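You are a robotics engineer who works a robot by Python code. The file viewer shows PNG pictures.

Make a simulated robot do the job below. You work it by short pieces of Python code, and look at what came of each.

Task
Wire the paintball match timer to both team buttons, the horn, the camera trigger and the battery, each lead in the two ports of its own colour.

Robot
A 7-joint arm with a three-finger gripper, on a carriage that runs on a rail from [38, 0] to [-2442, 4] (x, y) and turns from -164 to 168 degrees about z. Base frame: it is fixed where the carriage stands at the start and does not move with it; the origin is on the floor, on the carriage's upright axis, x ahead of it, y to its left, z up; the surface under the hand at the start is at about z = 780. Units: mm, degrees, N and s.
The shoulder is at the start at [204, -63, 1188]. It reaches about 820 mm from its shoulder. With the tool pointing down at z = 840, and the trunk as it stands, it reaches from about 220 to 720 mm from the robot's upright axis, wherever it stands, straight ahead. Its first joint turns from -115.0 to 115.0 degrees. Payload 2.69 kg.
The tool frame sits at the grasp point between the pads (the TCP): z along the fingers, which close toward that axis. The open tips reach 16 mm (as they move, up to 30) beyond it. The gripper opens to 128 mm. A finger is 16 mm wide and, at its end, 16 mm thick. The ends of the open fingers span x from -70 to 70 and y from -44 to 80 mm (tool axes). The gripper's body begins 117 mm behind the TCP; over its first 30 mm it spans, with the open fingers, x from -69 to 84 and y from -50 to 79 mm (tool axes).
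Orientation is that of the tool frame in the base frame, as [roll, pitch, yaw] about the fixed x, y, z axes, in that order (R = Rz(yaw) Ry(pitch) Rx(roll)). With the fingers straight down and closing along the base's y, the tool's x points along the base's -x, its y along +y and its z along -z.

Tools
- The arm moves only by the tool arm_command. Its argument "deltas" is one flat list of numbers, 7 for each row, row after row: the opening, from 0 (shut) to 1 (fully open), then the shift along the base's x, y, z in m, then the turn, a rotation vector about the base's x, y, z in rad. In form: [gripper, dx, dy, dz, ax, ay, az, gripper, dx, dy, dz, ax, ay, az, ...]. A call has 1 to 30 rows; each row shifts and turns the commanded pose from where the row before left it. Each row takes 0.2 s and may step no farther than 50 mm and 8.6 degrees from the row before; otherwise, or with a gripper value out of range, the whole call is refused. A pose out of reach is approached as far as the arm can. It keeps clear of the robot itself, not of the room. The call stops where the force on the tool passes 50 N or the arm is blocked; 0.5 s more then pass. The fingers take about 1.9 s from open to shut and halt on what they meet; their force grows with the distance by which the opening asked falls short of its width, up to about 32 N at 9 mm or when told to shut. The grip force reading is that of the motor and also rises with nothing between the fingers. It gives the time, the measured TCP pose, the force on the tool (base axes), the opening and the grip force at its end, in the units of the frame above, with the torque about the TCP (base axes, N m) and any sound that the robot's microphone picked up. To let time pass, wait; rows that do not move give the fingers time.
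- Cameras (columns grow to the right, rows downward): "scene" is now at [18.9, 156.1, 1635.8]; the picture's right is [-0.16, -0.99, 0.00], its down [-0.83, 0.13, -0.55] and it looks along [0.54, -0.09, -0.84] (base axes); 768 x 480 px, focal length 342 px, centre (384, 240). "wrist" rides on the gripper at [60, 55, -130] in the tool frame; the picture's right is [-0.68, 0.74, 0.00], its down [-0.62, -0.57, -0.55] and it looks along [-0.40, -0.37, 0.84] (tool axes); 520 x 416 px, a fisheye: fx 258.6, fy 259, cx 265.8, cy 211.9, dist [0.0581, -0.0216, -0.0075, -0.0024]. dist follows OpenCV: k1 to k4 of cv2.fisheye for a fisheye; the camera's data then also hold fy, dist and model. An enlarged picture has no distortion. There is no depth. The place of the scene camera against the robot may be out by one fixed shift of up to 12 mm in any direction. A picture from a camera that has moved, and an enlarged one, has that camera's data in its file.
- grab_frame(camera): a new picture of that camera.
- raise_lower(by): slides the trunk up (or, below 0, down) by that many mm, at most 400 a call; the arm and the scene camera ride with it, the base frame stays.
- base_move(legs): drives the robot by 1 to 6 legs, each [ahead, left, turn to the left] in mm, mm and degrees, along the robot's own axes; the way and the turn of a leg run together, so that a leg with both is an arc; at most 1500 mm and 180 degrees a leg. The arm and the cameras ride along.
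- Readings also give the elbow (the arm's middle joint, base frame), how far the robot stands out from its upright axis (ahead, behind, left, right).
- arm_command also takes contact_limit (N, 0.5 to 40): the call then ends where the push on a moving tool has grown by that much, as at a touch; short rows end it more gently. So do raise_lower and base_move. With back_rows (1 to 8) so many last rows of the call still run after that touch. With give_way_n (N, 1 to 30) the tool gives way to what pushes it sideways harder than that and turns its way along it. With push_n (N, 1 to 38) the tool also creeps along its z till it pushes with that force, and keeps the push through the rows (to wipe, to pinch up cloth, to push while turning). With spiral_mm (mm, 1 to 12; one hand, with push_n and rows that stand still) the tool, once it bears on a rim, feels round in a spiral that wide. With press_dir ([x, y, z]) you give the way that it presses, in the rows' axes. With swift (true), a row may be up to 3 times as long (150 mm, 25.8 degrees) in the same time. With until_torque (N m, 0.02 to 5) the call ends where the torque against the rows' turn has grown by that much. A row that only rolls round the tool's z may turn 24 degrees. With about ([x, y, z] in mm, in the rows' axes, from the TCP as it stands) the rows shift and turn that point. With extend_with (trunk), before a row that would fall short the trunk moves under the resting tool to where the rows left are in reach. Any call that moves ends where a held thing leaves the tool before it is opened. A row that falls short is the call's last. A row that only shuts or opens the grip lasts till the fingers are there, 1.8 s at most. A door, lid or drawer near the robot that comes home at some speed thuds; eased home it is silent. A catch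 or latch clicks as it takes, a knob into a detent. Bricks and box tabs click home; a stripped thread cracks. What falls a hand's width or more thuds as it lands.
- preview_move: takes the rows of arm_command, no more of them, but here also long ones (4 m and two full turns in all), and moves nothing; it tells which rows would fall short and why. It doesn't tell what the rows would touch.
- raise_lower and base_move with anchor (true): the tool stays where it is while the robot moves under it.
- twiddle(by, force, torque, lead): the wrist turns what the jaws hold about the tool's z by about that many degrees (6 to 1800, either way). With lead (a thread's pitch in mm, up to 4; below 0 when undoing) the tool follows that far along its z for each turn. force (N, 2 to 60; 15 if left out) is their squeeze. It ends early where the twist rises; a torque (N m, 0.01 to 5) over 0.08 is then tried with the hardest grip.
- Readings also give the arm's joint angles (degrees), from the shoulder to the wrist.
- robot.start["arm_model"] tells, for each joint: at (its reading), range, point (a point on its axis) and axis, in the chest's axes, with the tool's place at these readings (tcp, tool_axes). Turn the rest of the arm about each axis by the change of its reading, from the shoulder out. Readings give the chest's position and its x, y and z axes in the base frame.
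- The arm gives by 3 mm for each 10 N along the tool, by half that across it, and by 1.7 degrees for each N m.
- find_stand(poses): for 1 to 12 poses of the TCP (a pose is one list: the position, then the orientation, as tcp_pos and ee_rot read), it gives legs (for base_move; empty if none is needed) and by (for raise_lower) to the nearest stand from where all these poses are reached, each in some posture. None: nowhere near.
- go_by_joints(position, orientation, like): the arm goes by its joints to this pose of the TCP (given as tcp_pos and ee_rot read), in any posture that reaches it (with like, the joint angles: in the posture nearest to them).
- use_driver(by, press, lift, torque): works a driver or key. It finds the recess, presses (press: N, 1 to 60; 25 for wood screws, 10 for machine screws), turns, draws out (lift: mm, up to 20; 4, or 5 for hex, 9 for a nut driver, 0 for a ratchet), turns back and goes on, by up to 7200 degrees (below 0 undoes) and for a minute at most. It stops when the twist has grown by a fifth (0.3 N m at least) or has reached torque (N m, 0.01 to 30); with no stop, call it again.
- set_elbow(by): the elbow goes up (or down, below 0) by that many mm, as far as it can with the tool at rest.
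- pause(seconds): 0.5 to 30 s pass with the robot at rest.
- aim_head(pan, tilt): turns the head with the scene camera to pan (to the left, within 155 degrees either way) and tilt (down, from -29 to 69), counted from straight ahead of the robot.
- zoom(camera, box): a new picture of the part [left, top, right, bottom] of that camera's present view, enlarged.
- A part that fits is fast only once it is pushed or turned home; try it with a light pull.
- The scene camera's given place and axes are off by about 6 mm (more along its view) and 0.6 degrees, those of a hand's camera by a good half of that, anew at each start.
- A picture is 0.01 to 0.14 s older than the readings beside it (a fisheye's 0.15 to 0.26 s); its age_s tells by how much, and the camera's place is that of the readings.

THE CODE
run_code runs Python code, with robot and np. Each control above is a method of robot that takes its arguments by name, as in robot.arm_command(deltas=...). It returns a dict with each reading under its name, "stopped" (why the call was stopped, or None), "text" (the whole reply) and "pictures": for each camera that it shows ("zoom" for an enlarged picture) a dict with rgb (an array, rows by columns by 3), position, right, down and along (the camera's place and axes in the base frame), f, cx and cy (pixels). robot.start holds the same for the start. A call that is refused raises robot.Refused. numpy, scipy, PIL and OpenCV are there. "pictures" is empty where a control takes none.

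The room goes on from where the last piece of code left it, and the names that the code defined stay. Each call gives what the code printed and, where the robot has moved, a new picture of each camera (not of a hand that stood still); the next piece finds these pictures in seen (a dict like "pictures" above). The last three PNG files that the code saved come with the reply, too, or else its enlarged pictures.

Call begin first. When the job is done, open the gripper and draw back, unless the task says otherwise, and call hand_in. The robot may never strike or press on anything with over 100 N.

Request:
begin()

```text
The code runs in /workdir/runs/start0.
time_s: 0.0
tcp_pos: [552.3, -214.0, 1208.4]
ee_rot: [180.0, 0.1, 180.0]
ft_force: [0.3, 0.4, 0.1]
ft_torque: [-0.02, -0.03, -0.03]
gripper_width: 128.1
grip_force: 0.0
joint angles: [23.5, 0.0, 23.2, 68.2, -34.3, 107.5, -57.8]
elbow: [337.7, -121.3, 1458.5]
trunk travel left (down, up): [-825.0, 165.0]
robot x, y, heading: [-1.3, 3.9, 0.0]
stands out: [632.0, 2653.0, 225.0, 271.0]
chest position: [-0.7, -0.8, 1207.4]
chest axes: [[1.0, 0.0, 0.0], [0.0, 1.0, 0.0], [0.0, 0.0, 1.0]]
head pan, tilt: [-9.1, 56.9]
at 0 s; pictures: scene, wrist
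```

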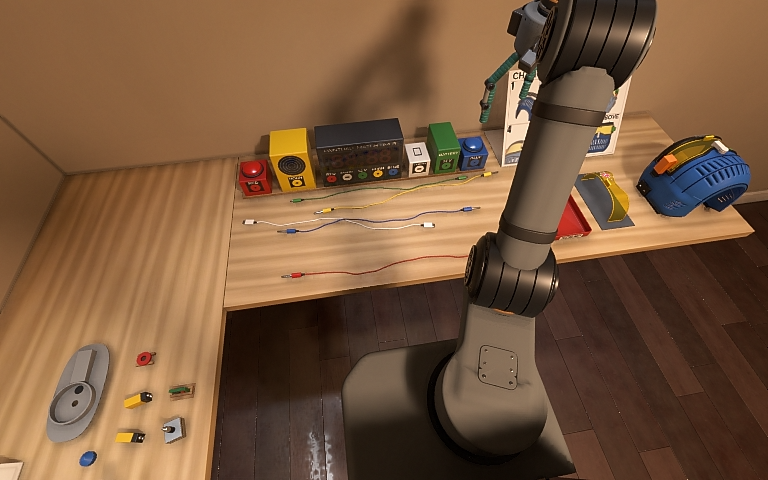

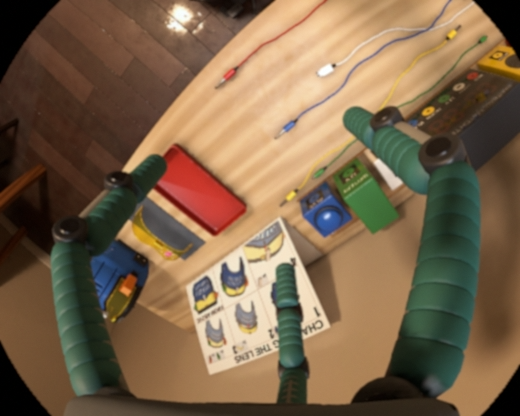

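```python
print(robot.start.keys())
print({k:v for k,v in robot.start.items() if k not in('pictures',)})
for c,p in robot.start['pictures'].items():
    print(c,{k:v for k,v in p.items() if k!='rgb'})
r=robot.zoom(camera='scene',box=[230,110,510,290])
r=robot.zoom(camera='scene',box=[230,115,370,205])
r=robot.zoom(camera='scene',box=[360,110,500,200])
print({k:v for k,v in r['pictures']['zoom'].items() if k!='rgb'}, r['pictures']['zoom']['rgb'].shape)
```

```text
dict_keys(['stopped', 'text', 'time_s', 'tcp_pos', 'ee_rot', 'ft_force', 'ft_torque', 'gripper_width', 'grip_force', 'joint angles', 'elbow', 'trunk travel left (down, up)', 'robot x, y, heading', 'stands out', 'chest position', 'chest axes', 'head pan, tilt', 'pictures', 'arm_model'])
{'stopped': None, 'text': 'time_s: 0.0\ntcp_pos: [552.3, -214.0, 1208.4]\nee_rot: [180.0, 0.1, 180.0]\nft_force: [0.3, 0.4, 0.1]\nft_torque: [-0.02, -0.03, -0.03]\ngripper_width: 128.1\ngrip_force: 0.0\njoint angles: [23.5, 0.0, 23.2, 68.2, -34.3, 107.5, -57.8]\nelbow: [337.7, -121.3, 1458.5]\ntrunk travel left (down, up): [-825.0, 165.0]\nrobot x, y, heading: [-1.3, 3.9, 0.0]\nstands out: [632.0, 2653.0, 225.0, 271.0]\nchest position: [-0.7, -0.8, 1207.4]\nchest axes: [[1.0, 0.0, 0.0], [0.0, 1.0, 0.0], [0.0, 0.0, 1.0]]\nhead pan, tilt: [-9.1, 56.9]', 'time_s': 0.0, 'tcp_pos': [552.3, -214.0, 1208.4], 'ee_rot': [180.0, 0.1, 180.0], 'ft_force': [0.3, 0.4, 0.1], 'ft_torque': [-0.02, -0.03, -0.03], 'gripper_width': 128.1, 'grip_force': 0.0, 'joint angles': [23.5, 0.0, 23.2, 68.2, -34.3, 107.5, -57.8], 'elbow': [337.7, -121.3, 1458.5], 'trunk travel left (down, up)': [-825.0, 165.0], 'robot x, y, heading': [-1.3, 3.9, 0.0], 'stands out': [632.0, 2653.0, 225.0, 271.0], 'chest position': [-0.7, -0.8, 1207.4], 'chest axes': [[1.0, 0.0,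 0.0], [0.0, 1.0, 0.0], [0.0, 0.0, 1.0]], 'head pan, tilt': [-9.1, 56.9], 'arm_model': {'at': [23.52, -0.03, 23.2, 68.22, -34.3, 107.49, -57.78], 'range': [[-112.0, 112.0], [-135.0, 135.0], [-18.0, 155.0], [2.0, 147.0], [-164.0, 164.0], [-164.0, 164.0], [-172.0, 172.0]], 'point': [[60.0, 0.0, -100.0], [204.0, -62.7, -20.0], [204.0, -62.7, 0.0], [337.3, -120.6, 250.1], [406.5, -150.7, 283.4], [551.8, -213.9, 279.5], [551.8, -213.9, 209.5]], 'axis': [[0.0, 0.0, -1.0], [0.0, 0.0, -1.0], [0.3986, 0.9171, 0.0], [0.3986, 0.9171, 0.0], [0.9168, -0.3985, -0.0248], [0.7326, 0.4616, -0.5002], [0.0, -0.0001, -1.0]], 'slides': [False, False, False, False, False, False, False], 'tcp': [551.8, -213.9, -0.5], 'tool_axes': [[-1.0, 0.0001, 0.0], [0.0001, 1.0, -0.0001], [0.0, -0.0001, -1.0]]}}
scene {'position': array([  18.9,  156.1, 1635.8]), 'right': array([-0.1573, -0.9875,  0.    ]), 'down': array([-0.8272,  0.1318, -0.5463]), 'along': array([ 0.5395, -0.0859, -0.8376]), 'f': 341.5, 'cx': 384.0, 'cy': 240.0, 'age_s': 0.038}
wrist {'position': array([ 491.3, -159.5, 1338.8]), 'right': array([ 6.775e-01,  7.354e-01, -5.000e-04]), 'down': array([ 0.6145, -0.5657,  0.5499]), 'along': array([ 0.4041, -0.373 , -0.8352]), 'f': 258.6, 'cx': 265.8, 'cy': 211.9, 'fy': 259.0, 'dist': array([ 0.0581, -0.0216, -0.0075, -0.0024]), 'model': 'fisheye', 'age_s': 0.182}
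{'position': array([  18.9,  156.1, 1635.8]), 'right': array([-0.1573, -0.9875,  0.    ]), 'down': array([-0.8272,  0.1318, -0.5463]), 'along': array([ 0.5395, -0.0859, -0.8376]), 'f': 1821.3, 'cx': 138.7, 'cy': 693.3, 'age_s': 0.038} (480, 768, 3)
at 0 s; pictures: 002_zoom.png, 003_zoom.png, 004_zoom.png
```

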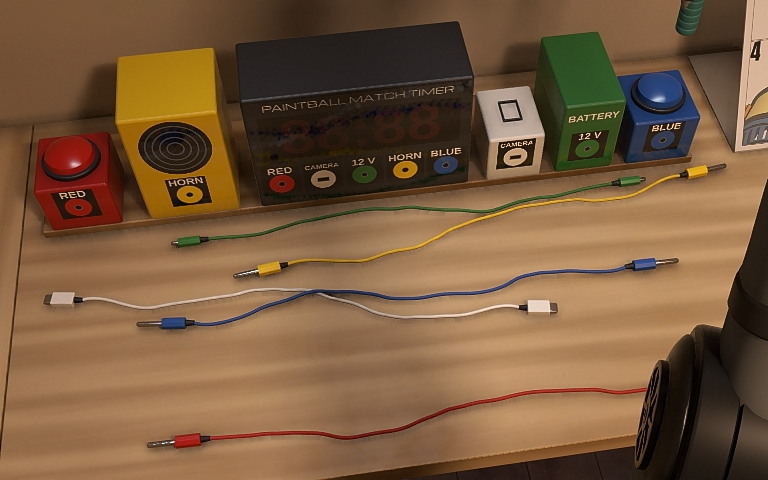

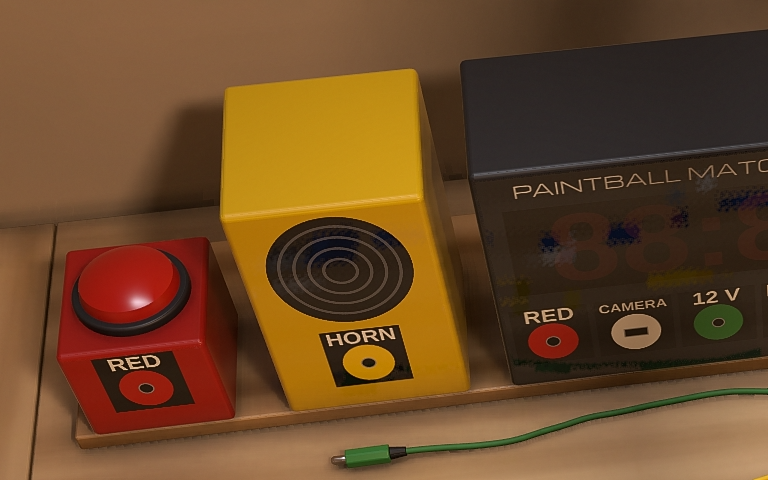

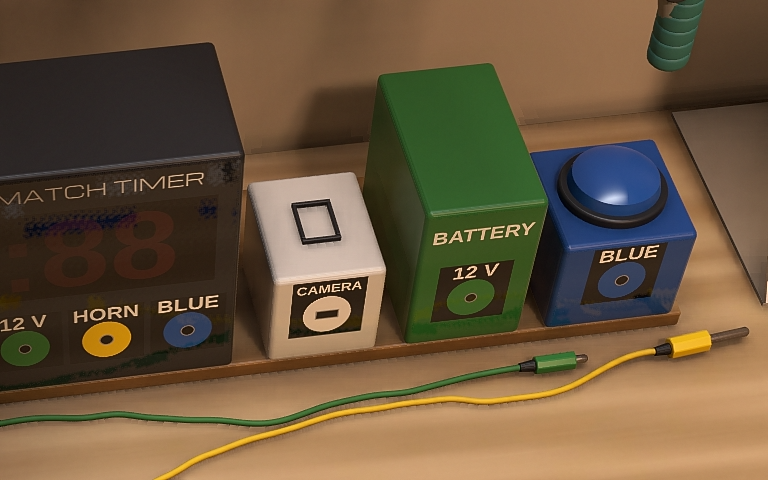

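```python
import cv2, numpy as np, time
from PIL import Image
from scipy.spatial.transform import Rotation as Rot
np.set_printoptions(precision=2,suppress=True,linewidth=150)
def ray(p,u,v):
    if p.get('model')=='fisheye':
        K=np.array([[p['f'],0,p['cx']],[0,p['fy'],p['cy']],[0,0,1.]])
        x,y=cv2.fisheye.undistortPoints(np.array([[[u,v]]],float),K,np.array(p['dist'],float))[0,0]
    else:
        x=(u-p['cx'])/p['f'];y=(v-p['cy'])/p['f']
    d=np.array(p['right'])*x+np.array(p['down'])*y+np.array(p['along'])
    return np.array(p['position'],float),d/np.linalg.norm(d)
def onz(p,u,v,z):
    o,d=ray(p,u,v);return o+d*(z-o[2])/d[2]
def onplane(p,u,v,p0,n):
    o,d=ray(p,u,v);return o+d*((np.array(p0)-o)@n)/(d@n)
def proj(p,P):
    q=np.array(P,float)-p['position'];x,y,z=q@p['right'],q@p['down'],q@p['along']
    if p.get('model')=='fisheye':
        r=np.hypot(x,y);th=np.arctan2(r,z);k=p['dist']
        td=th*(1+k[0]*th**2+k[1]*th**4+k[2]*th**6+k[3]*th**8)
        return np.array([p['cx']+p['f']*td*x/max(r,1e-9),p['cy']+p['fy']*td*y/max(r,1e-9)])
    return np.array([p['cx']+p['f']*x/z,p['cy']+p['f']*y/z])
def tri(rays):
    A=np.zeros((3,3));b=np.zeros(3)
    for o,d in rays:
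        M=np.eye(3)-np.outer(d,d);A+=M;b+=M@o
    P=np.linalg.solve(A,b)
    return P,[round(float(np.linalg.norm(np.cross(P-o,d))),2) for o,d in rays]
S0=robot.start['pictures']['scene'];W0=robot.start['pictures']['wrist']
Z1=robot.zoom(camera='scene',box=[230,110,510,290])['pictures']['zoom']
for n,(u,v) in dict(gL=(187,241),gR=(629,181),yL=(269,269),yR=(695,173),wL=(62,298),wR=(538,306),bL=(174,323),bR=(644,264),rL=(188,440),plankL=(45,237),plankR=(690,163)).items():
    print(n,onz(Z1,u,v,784))
for n,(u,v) in dict(rR=(230,73),wR=(325,70),bR=(289,127),yR=(292,195),gR=(319,174),yL=(452,34),gL=(483,39)).items():
    print(n,onz(W0,u,v,784))
for n,(u,v) in dict(corner=(224,307),edgeR=(755,232),back=(238,155),tray=(557,240),tray2=(590,233)).items():
    print(n,onz(S0,u,v,780))
```

```text
gL [762.64 324.28 784.  ]
gR [ 773.69 -230.56  784.  ]
yL [704.21 229.33 784.  ]
yR [ 773.83 -317.56  784.  ]
wL [699.38 468.68 784.  ]
wR [601.63 -72.6  784.  ]
bL [643.48 341.1  784.  ]
bR [ 641.71 -210.73  784.  ]
rL [490.81 328.24 784.  ]
plankL [796.03 494.1  784.  ]
plankR [ 791.71 -316.81  784.  ]
rR [ 462.61 -232.33  784.  ]
wR [587.07 -84.04 784.  ]
bR [ 631.84 -220.99  784.  ]
yR [ 766.87 -325.78  784.  ]
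gR [ 766.18 -240.99  784.  ]
yL [691.25 227.86 784.  ]
gL [747.82 319.85 784.  ]
corner [427.34 520.8  780.  ]
edgeR [  421.47 -1049.35   780.  ]
back [1010.11  526.26  780.  ]
tray [ 488.7  -442.79  780.  ]
tray2 [ 496.89 -552.52  780.  ]
at 0 s; pictures: 005_zoom.png
```

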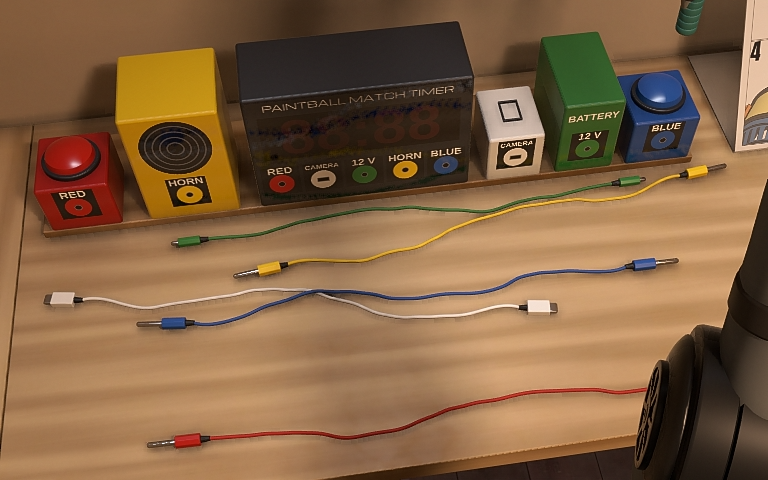

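```python
def zoomat(cam,u,v,w):
    W,H=(768,480) if cam=='scene' else (520,416)
    h=w*H/W
    l=min(max(u-w/2,0),W-w);t=min(max(v-h/2,0),H-h)
    return robot.zoom(camera=cam,box=[float(l),float(t),float(l+w),float(t+h)])['pictures']['zoom']
a=zoomat('scene',290,215,128)
b=zoomat('scene',455,205,128)
c=zoomat('wrist',280,110,170)
```

```text
at 0 s; pictures: 006_zoom.png, 007_zoom.png, 008_zoom.png
```

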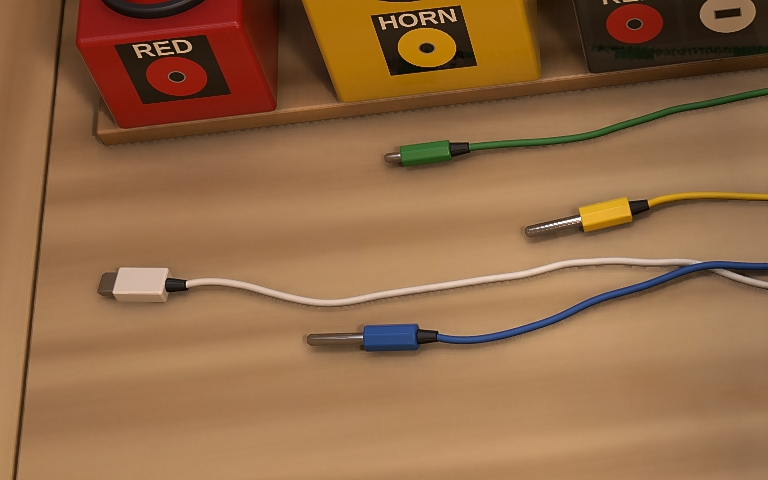

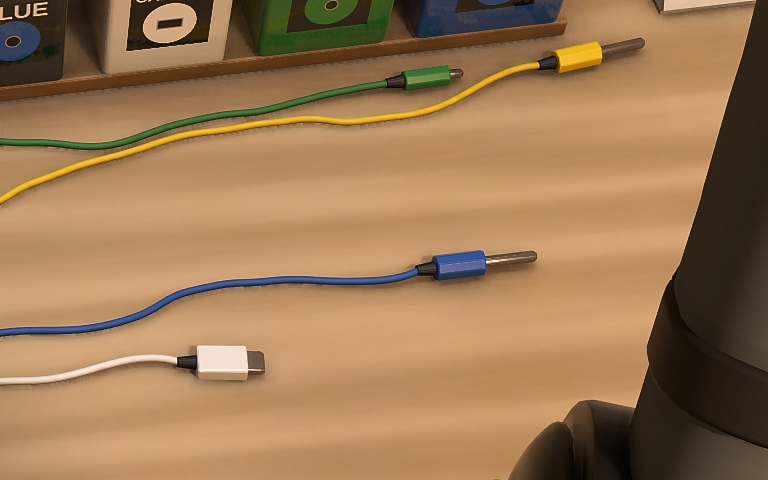

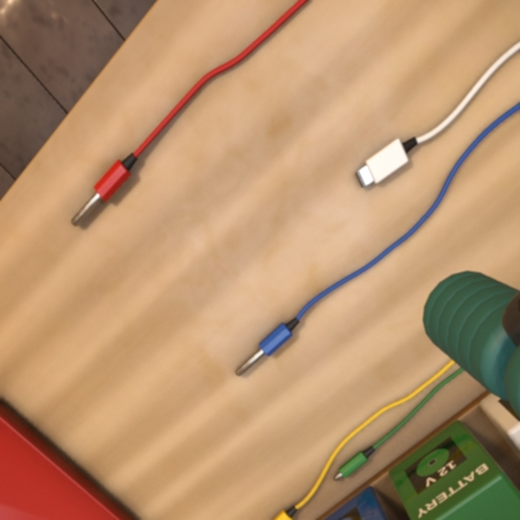

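```python
ST={'last':robot.start,'g':1.0}
def Rof(e): return Rot.from_euler('xyz',e,degrees=True).as_matrix()
def eul(R): return Rot.from_matrix(R).as_euler('xyz',degrees=True)
def pose(r=None):
    r=r or ST['last'];return np.array(r['tcp_pos'],float),Rof(r['ee_rot'])
def rep(r,tag=''):
    print(tag,'t',r['time_s'],'p',r['tcp_pos'],'e',r['ee_rot'],'F',r['ft_force'],'T',r['ft_torque'],'w',r['gripper_width'],'gf',r['grip_force'],'stop',r['stopped'])
    known=('time_s','tcp_pos','ee_rot','ft_force','ft_torque','gripper_width','grip_force','joint angles','elbow','trunk travel','robot x','stands out','chest','head pan')
    ex=[l for l in r['text'].split('\n') if not l.startswith(known)]
    if ex: print('   ',ex)
def upd(r,tag='',q=False):
    if 'tcp_pos' in r: ST['last']=r
    if not q or r['stopped']: rep(r,tag)
    return r
def rows_to(p1,R1,g=None,step=40,astep=7,p0=None,R0=None):
    if p0 is None: p0,R0=pose()
    g=ST['g'] if g is None else g
    if R1 is None: R1=R0
    d=np.array(p1,float)-p0;rv=Rot.from_matrix(R1@R0.T).as_rotvec()
    n=int(max(1,np.ceil(np.linalg.norm(d)/step),np.ceil(np.degrees(np.linalg.norm(rv))/astep)))
    return [[g,*(d/n/1000),*(rv/n)] for i in range(n)]
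def flat(rows): return [float(x) for r in rows for x in r]
def run(rows,tag='',q=False,**kw):
    for i in range(0,len(rows),30):
        r=robot.arm_command(deltas=flat(rows[i:i+30]),**kw);ST['g']=rows[min(i+29,len(rows)-1)][0]
        upd(r,tag,q or i+30<len(rows))
        if r['stopped']: break
    return r
def move(p1,R1=None,g=None,step=40,astep=7,tag='',q=False,**kw):
    return run(rows_to(p1,R1,g,step,astep),tag,q,**kw)
def prev(p1,R1=None,**k):
    rows=rows_to(p1,R1,**k)
    r=robot.preview_move(deltas=flat(rows[:30]));print(r['text']);return r
def grip(g,n=1,tag='grip',q=False):
    return run([[g,0,0,0,0,0,0]]*n,tag,q)
def Rz(a): return Rot.from_euler('z',a,degrees=True).as_matrix()
def Ry(a): return Rot.from_euler('y',a,degrees=True).as_matrix()
def Rx(a): return Rot.from_euler('x',a,degrees=True).as_matrix()
RD=Rof([180,0,180])
def grab(c): return robot.grab_frame(camera=c)['pictures'][c]
prev([480,150,1150],Rx(50)@RD)
```

```text
every row is in reach
at 0 s; pictures: scene, wrist
```

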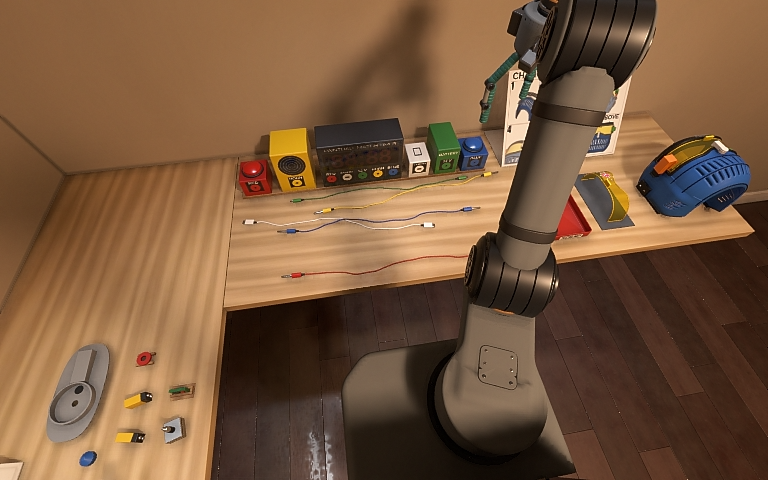

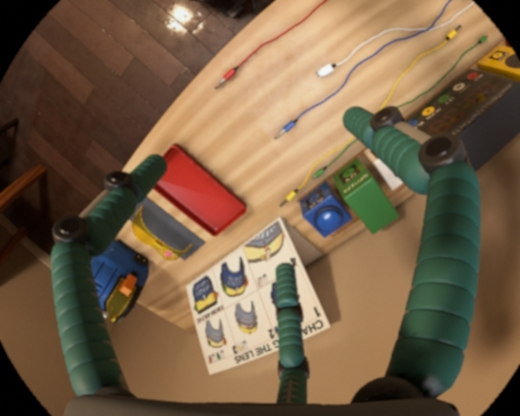

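```python
r=move([480,200,1200],Rx(70)@RD)
print(r['joint angles'],r['elbow'])
s=grab('scene');u,v=proj(s,np.array(r['tcp_pos'])+[0,-50,20]);zoomat('scene',u,v,260)
```

```text
t 2.7 p [479.4, 200.6, 1198.9] e [109.9, -0.1, 179.9] F [0.8, 0.4, 0.0] T [-0.02, 0.01, -0.03] w 128.1 gf 0.2 stop None
    ["joints allow a turn about the tool's z of: [260.0, -90.0]"]
[8.4, 0.4, 16.0, 132.1, 44.3, 92.7, -85.0] [327.7, -37.1, 1476.9]
at 3 s; pictures: scene, wrist, 013_zoom.png
```

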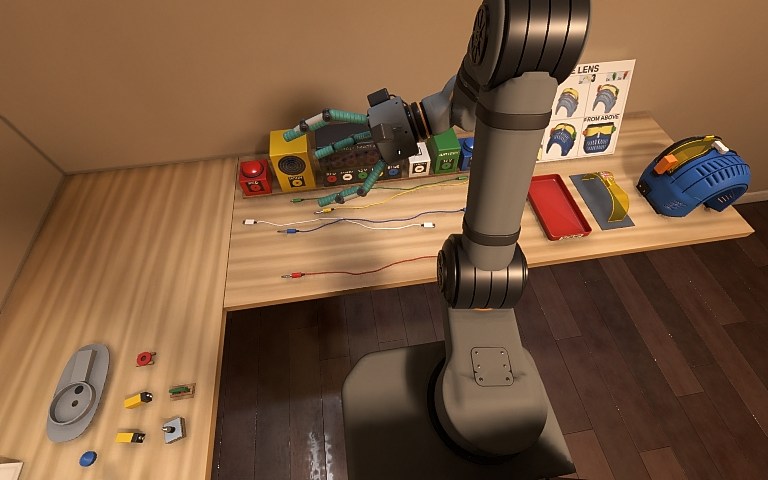

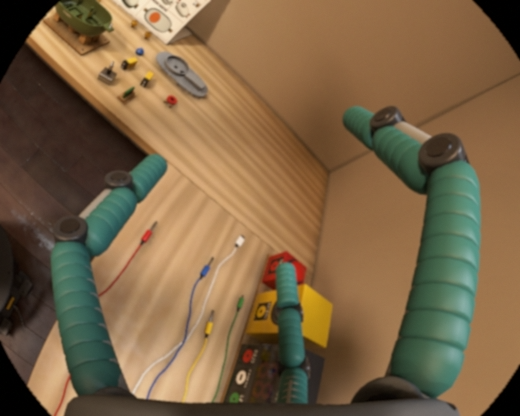

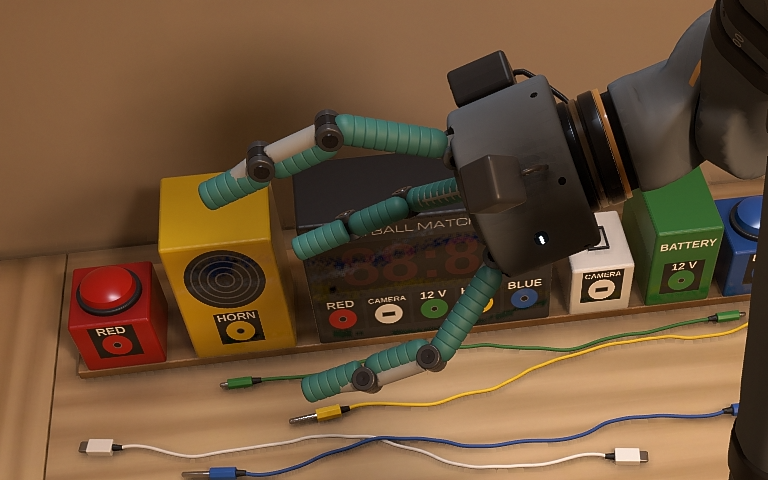

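```python
FP={}
ims=[];imw=[]
for g in (0.5,0.25,0.11,0.0):
    r=grip(g,2)
    s=grab('scene');u,v=proj(s,np.array(r['tcp_pos'])+[0,-30,10]);z=zoomat('scene',u,v,128)
    w=grab('wrist')
    FP[g]=(r,z,w)
    ims.append(z['rgb']);imw.append(w['rgb'])
Image.fromarray(np.vstack([np.hstack(ims[:2]),np.hstack(ims[2:])])).save('a.png')
Image.fromarray(np.vstack([np.hstack(imw[:2]),np.hstack(imw[2:])])).save('b.png')
```

```text
grip t 4.0 p [478.3, 199.0, 1198.9] e [110.0, -0.2, -179.9] F [0.1, 0.1, 0.0] T [-0.04, 0.0, -0.01] w 64.0 gf 0.0 stop None
    ['mean force: [0.25, -0.14, 0.0]', "joints allow a turn about the tool's z of: [260.0, -90.0]"]
grip t 5.0 p [478.3, 199.0, 1198.9] e [110.0, -0.2, -179.9] F [0.3, -1.0, 0.3] T [0.0, 0.02, 0.02] w 31.9 gf 0.0 stop None
    ['mean force: [-0.01, -0.23, 0.18]', "joints allow a turn about the tool's z of: [260.0, -90.0]"]
grip t 6.2 p [478.3, 199.0, 1198.9] e [110.0, -0.2, -179.9] F [-0.1, -0.1, 0.3] T [-0.01, 0.0, 0.02] w 14.0 gf 0.0 stop None
    ['mean force: [0.0, 0.11, 0.22]', "joints allow a turn about the tool's z of: [260.0, -90.0]"]
grip t 7.0 p [478.3, 199.0, 1198.9] e [110.0, -0.2, -179.9] F [0.6, 0.2, -0.5] T [0.01, 0.0, 0.0] w 2.5 gf 31.3 stop None
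    ['mean force: [-0.2, -0.08, 0.2]', "joints allow a turn about the tool's z of: [260.0, -90.0]"]
at 7 s; pictures: scene, wrist, a.png, b.png
```

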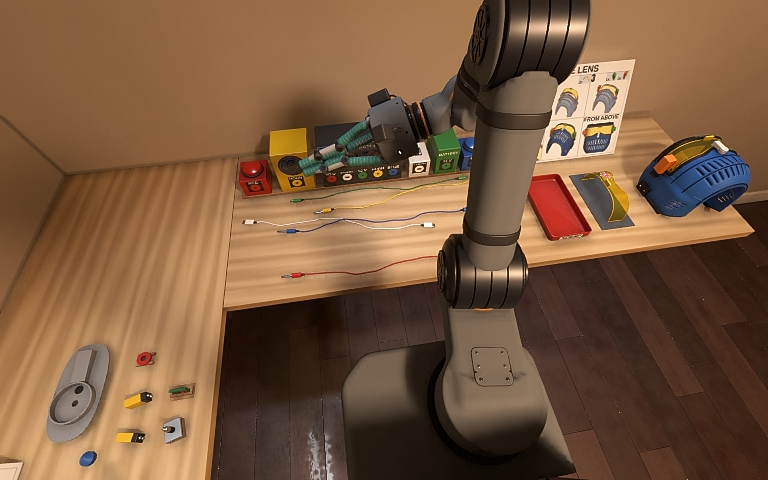

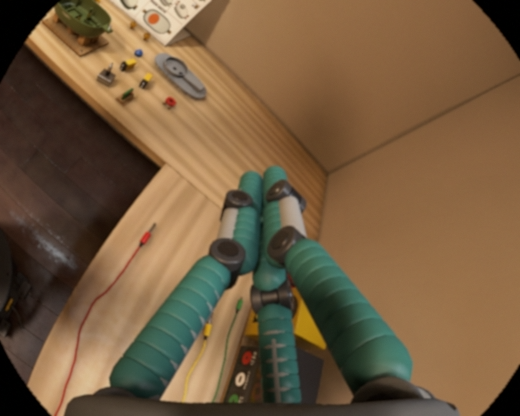

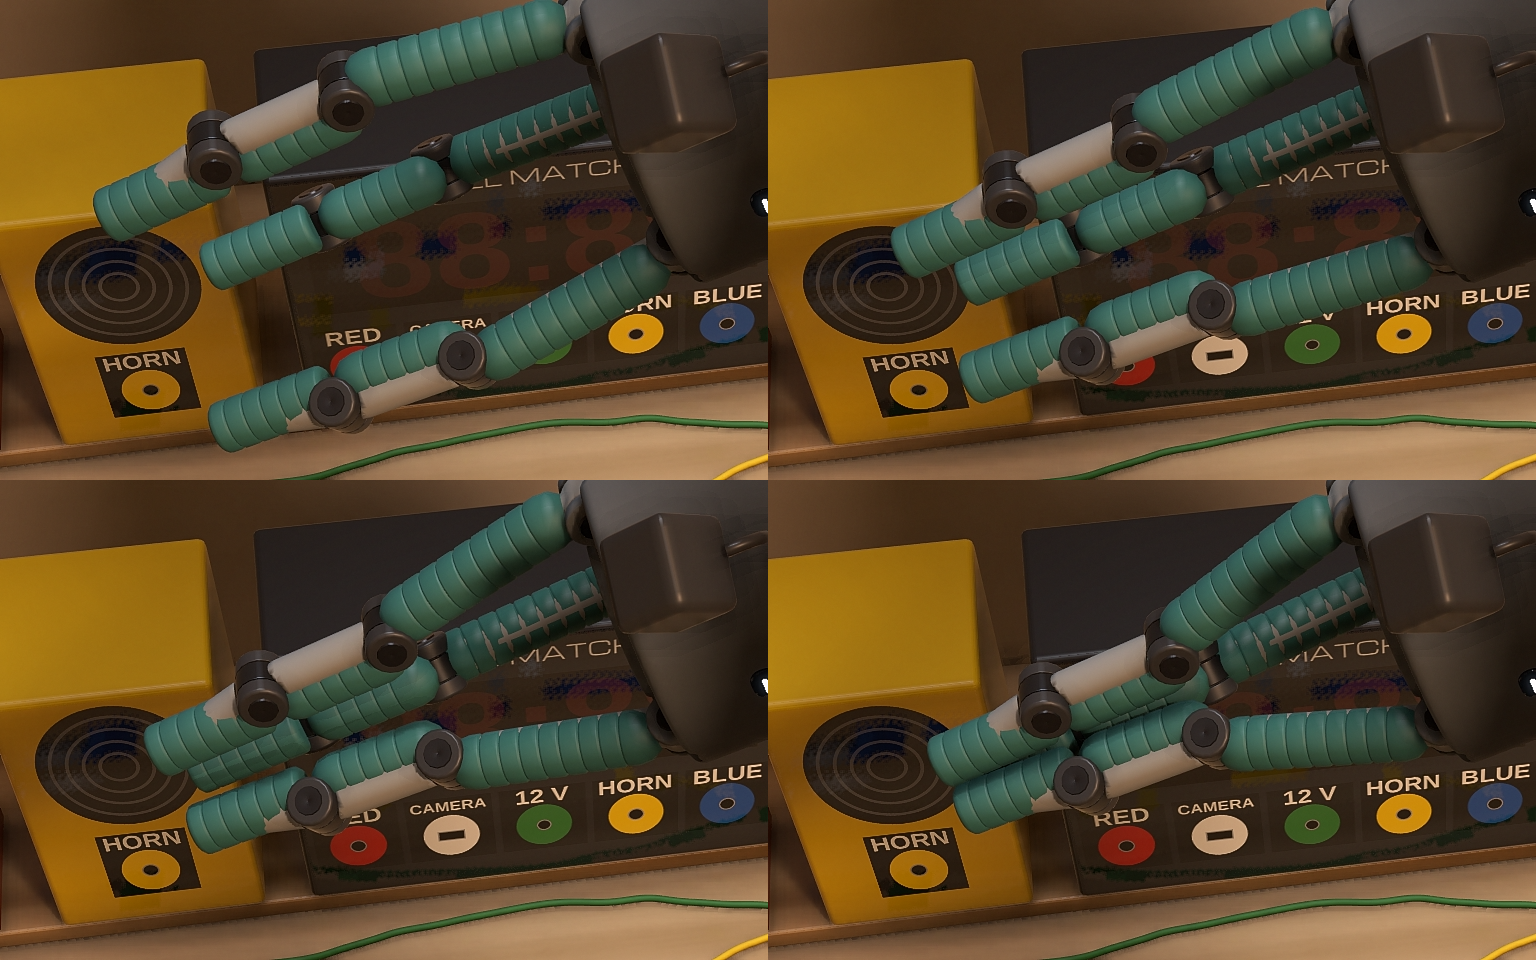

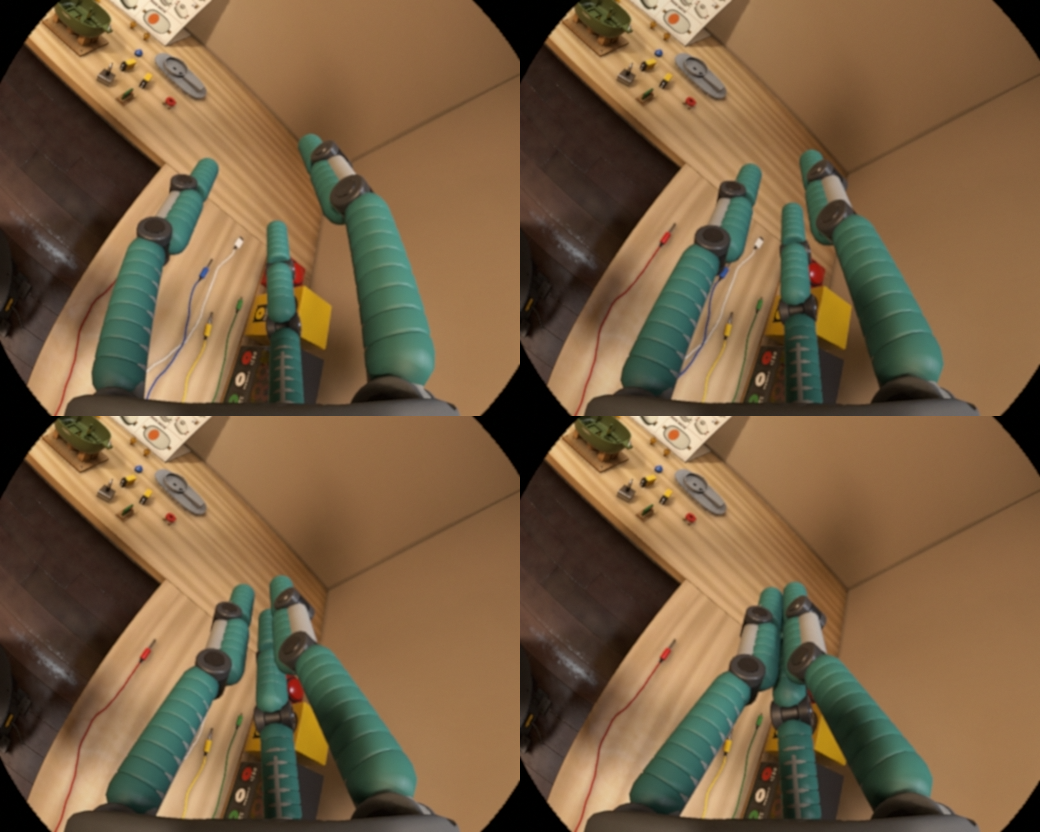

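```python
grip(0.6,1,q=True)
r=upd(robot.base_move(legs=[[36,0,0]]));print(r['robot x, y, heading'])
r=upd(robot.raise_lower(by=-150));print(r['chest position'])
UP=np.array([0,0,1.])
PHI=-30
def RG(yaw,th,pitch=0,roll=0):
    a=np.array([1.,0,0]);t=np.radians(th)
    gz=a*np.sin(t)-UP*np.cos(t);gy=a*np.cos(t)+UP*np.sin(t);gx=np.cross(gy,gz)
    return Rz(yaw)@Ry(-pitch)@Rx(roll)@np.column_stack([gx,gy,gz])
def RT(yaw,th,phi=None,**k):
    phi=PHI if phi is None else phi
    return RG(yaw,th,**k)@Rz(phi-90).T
for phi in (-30,90,210):
    for nm,p,yaw in (('redport',[750,455,850],0),('blueport',[750,-285,850],0),('redL',[485,328,810],95),('redR',[465,-235,810],-100),('whiteL',[690,465,810],85),('blueR',[637,-215,810],-90)):
        r=robot.find_stand(poses=[list(map(float,[*p,*eul(RT(yaw,50,phi))]))])
        print(phi,nm,r['text'].replace('\n',' | ')[:150])
```

```text
t 9.7 p [514.1, 198.2, 1198.3] e [110.0, -0.2, -179.9] F [0.4, -0.1, 0.4] T [0.01, 0.01, 0.06] w 76.3 gf 0.1 stop None
[34.5, 0.1, 0.2]
 t 12.1 p [514.0, 198.1, 1048.9] e [110.0, -0.1, -179.9] F [0.3, -0.5, 0.1] T [0.02, 0.02, -0.02] w 76.3 gf 0.1 stop None
[36.2, 0.1, 1058.5]
-30 redport legs: [[0.0, 0.0, 30.0]] | by: 0.0
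-30 blueport legs: [] | by: 0.0
-30 redL legs: [] | by: 0.0
-30 redR legs: [] | by: 0.0
-30 whiteL legs: [[0.0, 0.0, 15.0]] | by: 0.0
-30 blueR legs: [] | by: 0.0
90 redport legs: [[0.0, 0.0, 30.0]] | by: 0.0
90 blueport legs: [] | by: 0.0
90 redL legs: [] | by: 0.0
90 redR legs: [] | by: 0.0
90 whiteL legs: [[0.0, 0.0, 15.0]] | by: 0.0
90 blueR legs: [] | by: 0.0
210 redport legs: [[0.0, 0.0, 30.0]] | by: 0.0
210 blueport legs: [] | by: 0.0
210 redL legs: [] | by: 0.0
210 redR legs: [] | by: 0.0
210 whiteL legs: [[0.0, 0.0, 15.0]] | by: 0.0
210 blueR legs: [] | by: 0.0
at 12 s; pictures: scene, wrist
```

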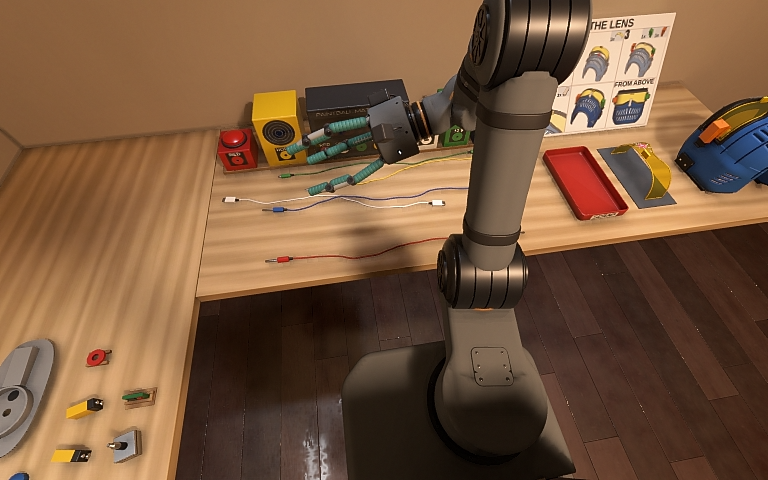

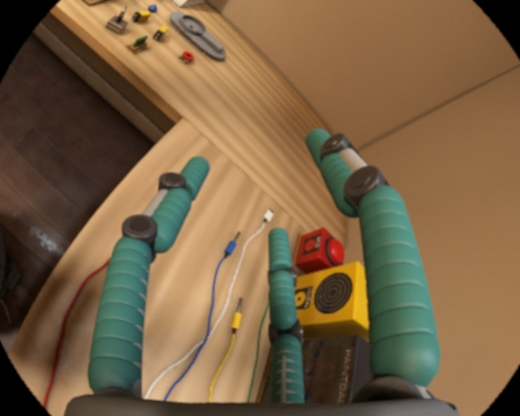

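```python
for phi in (-30,90,210):
    print(phi,eul(RT(0,50,phi)));prev([640,100,960],RT(0,50,phi))
print(ST['last']['joint angles'])
```

```text
-30 [-149.21  -41.56  -41.93]
every row is in reach
90 [130.   0.  90.]
every row is in reach
210 [-149.21   41.56 -138.07]
every row is in reach
[8.6, 0.2, 16.2, 131.9, 44.1, 92.9, -85.3]
at 12 s; pictures: scene, wrist
```

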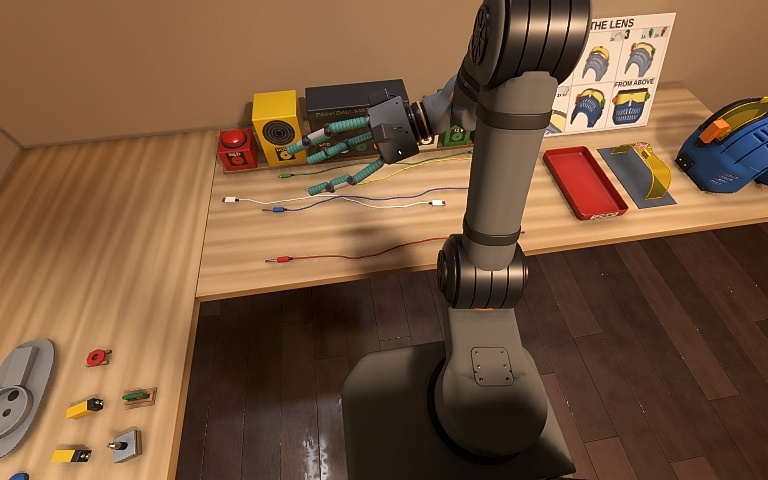

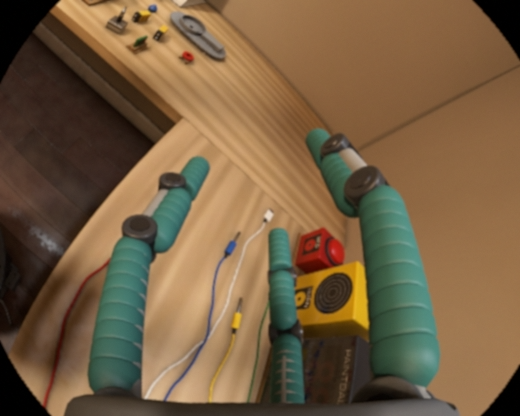

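```python
r=move([660,100,930],RT(0,50),g=1.0);print(r['joint angles'],r['elbow'],r['chest position'])
```

```text
t 17.9 p [659.5, 100.0, 928.3] e [-149.3, -41.6, -42.3] F [-0.3, 0.2, 0.3] T [0.05, 0.01, 0.03] w 127.6 gf 0.1 stop None
    ["joints allow a turn about the tool's z of: [140.0, -230.0]"]
[-57.8, 64.6, 20.8, 133.7, 161.1, 28.7, 29.1] [311.2, 116.2, 1302.7] [34.3, 0.5, 1049.4]
at 18 s; pictures: scene, wrist
```

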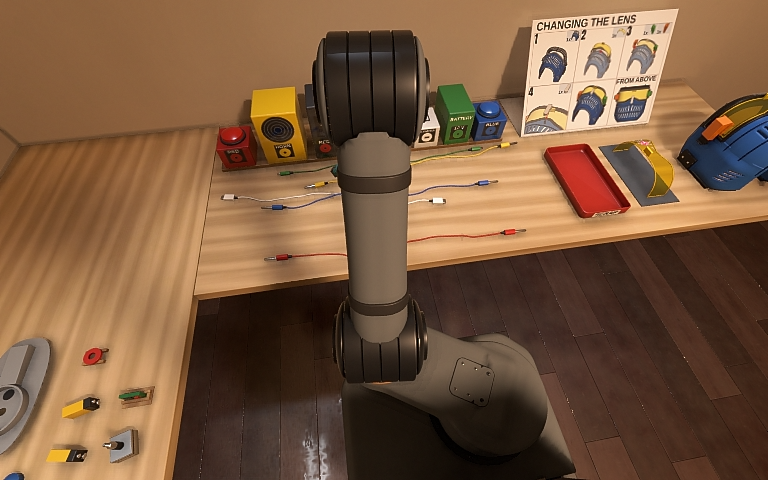

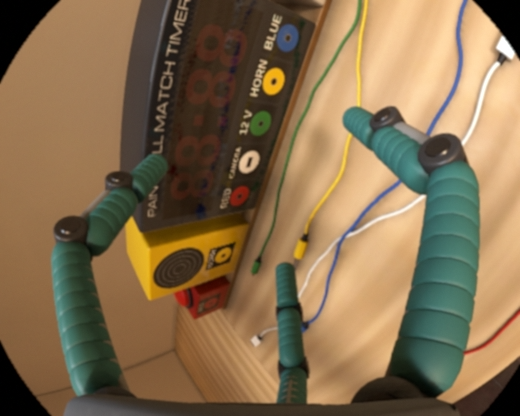

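```python
W1=grab('wrist')
pz=dict(Tred=(281,184),Twhite=(323,179),Tgreen=(364,174),Tyellow=(405,170),Tblue=(445,165),Dred=(78,208),Dyellow=(189,194),Dwhite=(515,157),Dgreen=(590,148),Dblue=(662,141))
pw=dict(Tred=(240,195),Twhite=(249,161),Tgreen=(260,123),Tyellow=(273,81),Tblue=(287,38),Dyellow=(225,257))
PORT={}
for k in pw:
    P,e=tri([ray(Z1,*pz[k]),ray(W1,*pw[k])]);print(k,P,e);PORT[k]=P
z0=np.mean([PORT[k][2] for k in pw]);x0=np.mean([PORT[k][0] for k in pw])
for k in pz:
    print(k,onplane(Z1,*pz[k],[x0,0,0],np.array([1.,0,0])))
    if k not in PORT: PORT[k]=onplane(Z1,*pz[k],[x0,0,0],np.array([1.,0,0]))
z=zoomat('wrist',255,140,110)
print({k:v for k,v in z.items() if k!='rgb'})
```

```text
Tred [806.21 203.59 814.22] [1.91, 1.91]
Twhite [809.7  152.25 811.87] [1.16, 1.16]
Tgreen [817.19 101.08 805.24] [0.65, 0.65]
Tyellow [835.42  46.92 786.94] [0.82, 0.82]
Tblue [868.63 -14.52 754.87] [4.14, 4.14]
Dyellow [795.11 312.47 822.89] [4.72, 4.72]
Tred [822.05 204.28 800.5 ]
Twhite [822.05 152.04 800.7 ]
Tgreen [822.05 100.65 801.11]
Tyellow [822.05  48.91 799.76]
Tblue [822.05  -2.01 800.37]
Dred [822.05 451.17 799.83]
Dyellow [822.05 316.98 801.71]
Dwhite [822.05 -92.08 800.12]
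Dgreen [ 822.05 -189.86  800.61]
Dblue [ 822.05 -285.69  798.12]
{'position': array([ 573.4,   23.5, 1031.3]), 'right': array([-0.62, -0.3 , -0.73]), 'down': array([-0.58,  0.8 ,  0.16]), 'along': array([ 0.54,  0.52, -0.66]), 'f': 1135.0, 'cx': 312.3, 'cy': 595.8, 'age_s': 0.19}
at 18 s; pictures: 061_zoom.png
```

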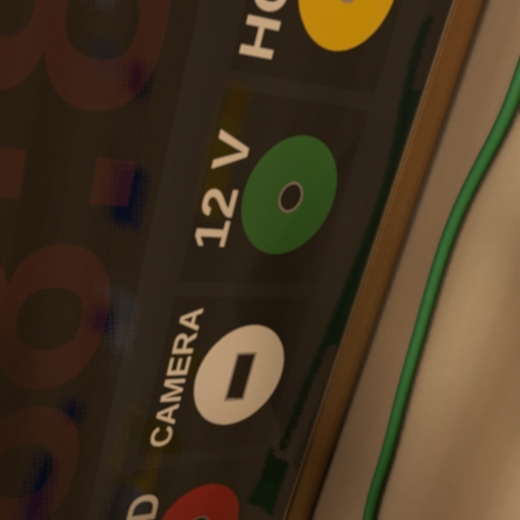

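```python
from scipy.optimize import least_squares
AM=robot.start['arm_model'];Q0=np.array(AM['at']);AX=np.array(AM['axis']);AX/=np.linalg.norm(AX,axis=1)[:,None];PT=np.array(AM['point']);RNG=np.array(AM['range'])
def fk(q,chest,head):
    R=np.eye(3);t=np.zeros(3);pts=[]
    for i in range(7):
        pts.append(R@PT[i]+t)
        Ri=Rot.from_rotvec(AX[i]*np.radians(q[i]-Q0[i])).as_matrix()
        t=t+R@(PT[i]-Ri@PT[i]);R=R@Ri
    C=Rz(head);c=np.array(chest)
    return C@(R@np.array(AM['tcp'])+t)+c,C@R@np.array(AM['tool_axes']).T,[C@p+c for p in pts]
r=ST['last'];p,R,pts=fk(r['joint angles'],r['chest position'],r['robot x, y, heading'][2]);print(p,eul(R),pts[3],r['tcp_pos'],r['ee_rot'])
def ik(p,R,chest,head,q0=(0,0,30,90,0,60,0)):
    def f(q):
        pp,RR,_=fk(q,chest,head)
        return np.r_[pp-p,200*Rot.from_matrix(RR@R.T).as_rotvec(),0.01*q[1],0.002*(q-q0)]
    s=least_squares(f,np.clip(np.array(q0,float),RNG[:,0]+1,RNG[:,1]-1),bounds=(RNG[:,0],RNG[:,1]))
    return s.x,np.linalg.norm(s.fun[:6])
for bx,cz in ((36,850),(-60,900),(-100,950)):
    print('stand',bx,cz)
    for nm,p,yaw in (('redport',[760,455,845],0),('horn',[760,317,845],0),('tgreen',[760,100,845],0),('tgreenpre',[690,100,860],0),('cam',[760,-90,845],0),('blueport',[760,-285,845],0),('redL',[485,328,805],95),('redR',[465,-235,805],-100),('whiteL',[690,465,805],85),('blueR',[637,-215,805],-90)):
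        q,e=ik(np.array(p,float),RT(yaw,50),[bx,0,cz],0)
        print(nm,q.round(0),round(e,1))
```

```text
[657.09 102.18 930.13] [-149.28  -41.62  -42.1 ] [ 311.39  118.43 1305.37] [659.5, 100.0, 928.3] [-149.3, -41.6, -42.3]
stand 36 850
redport [-46.   0.  52.  40. 157. -65. 107.] 0.0
horn [-36.   1.  28.  86. 137. -39. 112.] 0.0
tgreen [-59.  65.  23.  95.  27.  14. 172.] 6.0
tgreenpre [-66.  74.  13. 106.  26.  15. 172.] 0.6
cam [  8.   4.  11. 113.  52.  14. 144.] 0.0
blueport [ 30.   3.  24.  92.  46.  36. 127.] 0.0
redL [-16.   1.   9. 127.  47.  66.  68.] 0.0
redR [  3.  -0.   6. 131. -78.  78. -40.] 0.0
whiteL [-24.   0.  48.  58.  34.  68. 107.] 0.0
blueR [  0.   0.  29.  94. -79.  82. -57.] 0.0
stand -60 900
redport [-39.   0.  72.  16. 159. -59.  96.] 26.8
horn [-30.   0.  49.  58. 148. -40.  98.] 0.0
tgreen [-10.   0.  32.  91. 135. -12.  87.] 0.0
tgreenpre [-13.   2.  19. 110. 101. -10. 121.] 0.0
cam [  6.   4.  32.  91.  46.  12. 151.] 0.0
blueport [ 26.   3.  45.  66.  37.  35. 140.] 0.0
redL [-13.   0.  30. 107.  46.  67.  65.] 0.0
redR [  3.  -0.  28. 111. -78.  77. -38.] 0.0
whiteL [-21.   0.  75.  16.  26.  76. 115.] 24.6
blueR [ -0.   0.  53.  59. -79.  90. -69.] 0.0
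stand -100 950
redport [-37.   0.  78.  16. 154. -47.  95.] 42.8
horn [-29.   0.  64.  39. 153. -43.  92.] 0.0
tgreen [-10.   0.  44.  81. 128. -10.  93.] 0.0
tgreenpre [-41.  41.  36.  95. 114.   0.  96.] 0.0
cam [  6.   4.  44.  81.  54.  10. 145.] 0.0
blueport [ 24.   3.  58.  51.  33.  35. 145.] 0.0
redL [-12.   0.  42.  97.  47.  67.  63.] 0.0
redR [  3.  -0.  40. 101. -79.  75. -34.] 0.0
whiteL [-21.   0.  81.  16.  32.  66. 113.] 44.8
blueR [ -0.   0.  73.  30. -81.  98. -81.] 0.0
at 18 s; pictures: none, as the robot has not moved
```

```python
def ik2(p,R,chest,head,sgn):
    best=None
    for q5 in (-100,0,100):
        for q7 in (-100,50):
            def f(x):
                q=np.r_[x[0],0,x[1:]];pp,RR,_=fk(q,chest,head)
                return np.r_[pp-p,200*Rot.from_matrix(RR@R.T).as_rotvec()]
            lo=np.delete(RNG[:,0],1).copy();hi=np.delete(RNG[:,1],1).copy()
            lo[3]=-200;hi[3]=200;lo[5]=-300;hi[5]=300
            if sgn>0: lo[4]=0
            else: hi[4]=0
            s=least_squares(f,[0,30,90,q5,40*sgn,q7],bounds=(lo,hi),max_nfev=40)
            e=np.linalg.norm(s.fun)
            if best is None or e<best[1]: best=(np.r_[s.x[0],0,s.x[1:]],e)
            if e<0.5: return best
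    return best
for bx,cz,hd in ((36,1000,-60),(36,1000,60),(36,1000,0),(36,1150,0)):
    print('stand',bx,cz,hd)
    for nm,p,yaw in (('redport',[760,455,845],0),('horn',[760,317,845],0),('tred',[760,204,845],0),('tgreen',[760,100,845],0),('tblue',[760,0,845],0),('cam',[760,-90,845],0),('blueport',[760,-285,845],0),('redL',[485,328,805],95),('redR',[465,-235,805],-100),('whiteL',[690,465,805],85),('blueR',[637,-215,805],-90)):
        q,e=ik2(np.array(p,float),RT(yaw,55),[bx,0,cz],hd,1);q2,e2=ik2(np.array(p,float),RT(yaw,55),[bx,0,cz],hd,-1)
        print(nm,q.round(0),round(e,1),q2.round(0)[4:])
```

```text
stand 36 1000 -60
redport [-107.    0.   83.   16.  -67.   59.  -96.] 3.7 [145. -59. 115.]
horn [ -98.    0.   52.   84. -106.   36.  -37.] 0.0 [  93.  -36. -199.]
tred [ -89.    0.   43.  105. -137.   35.   -9.] 0.0 [  61.  -35. -171.]
tgreen [ -78.    0.   38.  118. -162.   38.    7.] 0.0 [  38.  -38. -154.]
tblue [ -66.    0.   36.  124. -181.   41.   16.] 0.0 [  20.  -41. -143.]
cam [ -55.    0.   36.  124. -197.   41.   22.] 0.0 [   4.  -41. -137.]
blueport [-33.   0.  42. 109. 125.  36.  47.] 0.0 [ -37.  -36. -115.]
redL [-79.   0.  43. 124.  78.  62.  29.] 0.0 [ -68.  -62. -118.]
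redR [-66.   0.  42. 130. -88.  67.   2.] 0.0 [ 129.  -67. -141.]
whiteL [ -86.    0.   76.   40.   48.   60. -263.] 0.0 [-99. -60. -51.]
blueR [-67.   0.  55.  90. -85.  77. -31.] 0.0 [ 138.  -77. -167.]
stand 36 1000 60
redport [ 19.   0.  56.  74. -96.  38. -47.] 0.0 [ 103.  -38. -208.]
horn [  30.    0.   44.  104. -135.   35.  -11.] 0.0 [  63.  -35. -173.]
tred [  42.    0.   38.  118. -162.   38.    7.] 0.0 [  38.  -38. -154.]
tgreen [  54.    0.   36.  124. -182.   41.   16.] 0.0 [  19.  -41. -143.]
tblue [  66.    0.   36.  124. -200.   41.   23.] 0.0 [   1.  -41. -136.]
cam [ 77.   0.  38. 119. 144.  38.  32.] 0.0 [ -16.  -38. -128.]
blueport [  96.    0.   49.   91.   97.   35. -290.] 0.0 [-65. -35. -92.]
redL [ 54.   0.  42. 130.  68.  65.  22.] 0.0 [ -77.  -65. -123.]
redR [  68.    0.   42.  130. -100.   65.    2.] 0.0 [ 116.  -65. -142.]
whiteL [  43.    0.   65.   66.   56.   62. -284.] 0.0 [-91. -62. -71.]
blueR [ 64.   0.  55.  91. -90.  70. -30.] 0.0 [ 128.  -70. -171.]
stand 36 1000 0
redport [-46.   0.  59.  68. -90.  43. -54.] 0.0 [ 113.  -43. -212.]
horn [ -36.    0.   44.  103. -127.   38.  -16.] 0.0 [  73.  -38. -177.]
tred [ -25.    0.   37.  120. -154.   41.    3.] 0.0 [  47.  -41. -156.]
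tgreen [ -13.    0.   34.  130. -175.   45.   12.] 0.0 [  29.  -45. -144.]
tblue [   0.    0.   33.  133. -192.   47.   18.] 0.0 [  12.  -47. -138.]
cam [ 12.   0.  34. 130. 153.  46.  23.] 0.0 [  -3.  -46. -133.]
blueport [ 33.   0.  42. 109. 115.  39.  50.] 0.0 [ -45.  -39. -111.]
redL [-14.   0.  40. 136.  79.  64.  17.] 0.0 [ -67.  -64. -128.]
redR [  1.   0.  40. 139. -98.  65.  11.] 0.0 [ 117.  -65. -134.]
whiteL [ -22.    0.   63.   71.   63.   56. -285.] 0.0 [-87. -56. -75.]
blueR [ -2.   0.  51. 102. -90.  71. -22.] 0.0 [ 129.  -71. -163.]
stand 36 1150 0
redport [ -46.    0.   82.   55. -104.   42.  -36.] 0.0 [  98.  -42. -194.]
horn [ -36.    0.   69.   94. -147.   49.    3.] 0.0 [  59.  -49. -151.]
tred [ -25.    0.   66.  111. -170.   61.   12.] 0.0 [  43.  -61. -135.]
tgreen [ -13.    0.   65.  120. -187.   70.   12.] 0.0 [  32.  -70. -129.]
tblue [ -0.   0.  65. 123. 159.  74.   9.] 0.0 [  21.  -74. -129.]
cam [ 12.   0.  65. 121. 149.  71.   9.] 0.0 [   9.  -71. -132.]
blueport [ 33.   0.  68. 100. 127.  53.  26.] 0.0 [ -25.  -53. -127.]
redL [-14.   0.  73. 121.  89.  68.  -5.] 0.0 [ -54.  -68. -147.]
redR [   1.    0.   73.  123. -110.   63.   33.] 0.0 [ 104.  -63. -112.]
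whiteL [ -22.    0.   88.   52.   70.   55. -294.] 0.0 [-81. -55. -85.]
blueR [ -2.   0.  77.  87. -96.  67.  -7.] 0.0 [ 120.  -67. -151.]
at 18 s; pictures: none, as the robot has not moved
```

```python
r=move([600,100,1020],RT(0,55),g=0.2)
print(r['joint angles'],r['chest position'])
def stand():
    r=ST['last'];return r['chest position'],r['robot x, y, heading'][2]
def jpath(qa,qb):
    ps=np.array([fk(np.array(qa)+(np.array(qb)-qa)*t,*stand())[0] for t in np.linspace(0,1,21)]);print('min',ps.min(0),'max',ps.max(0))
tp=np.array([640,100,1020.])
q,e=ik2(tp,RT(0,60,90),*stand(),-1);print(q,e)
q[6]=(q[6]+180)%360-180
jpath(r['joint angles'],q)
```

```text
t 19.2 p [599.5, 100.9, 1021.5] e [-144.4, -45.1, -44.8] F [-0.2, 0.4, 0.0] T [0.0, -0.03, -0.02] w 43.6 gf 1.2 stop None
    ["joints allow a turn about the tool's z of: [130.0, -220.0]"]
[-65.7, 77.8, 1.3, 139.8, 140.6, 21.4, 50.0] [35.8, 0.4, 1055.1]
[-18.42   0.    -5.1  147.    53.29 -26.66  63.36] 17.893095140355413
min [580.99  92.36 962.95] max [ 648.34  132.06 1026.2 ]
at 19 s; pictures: scene, wrist
```

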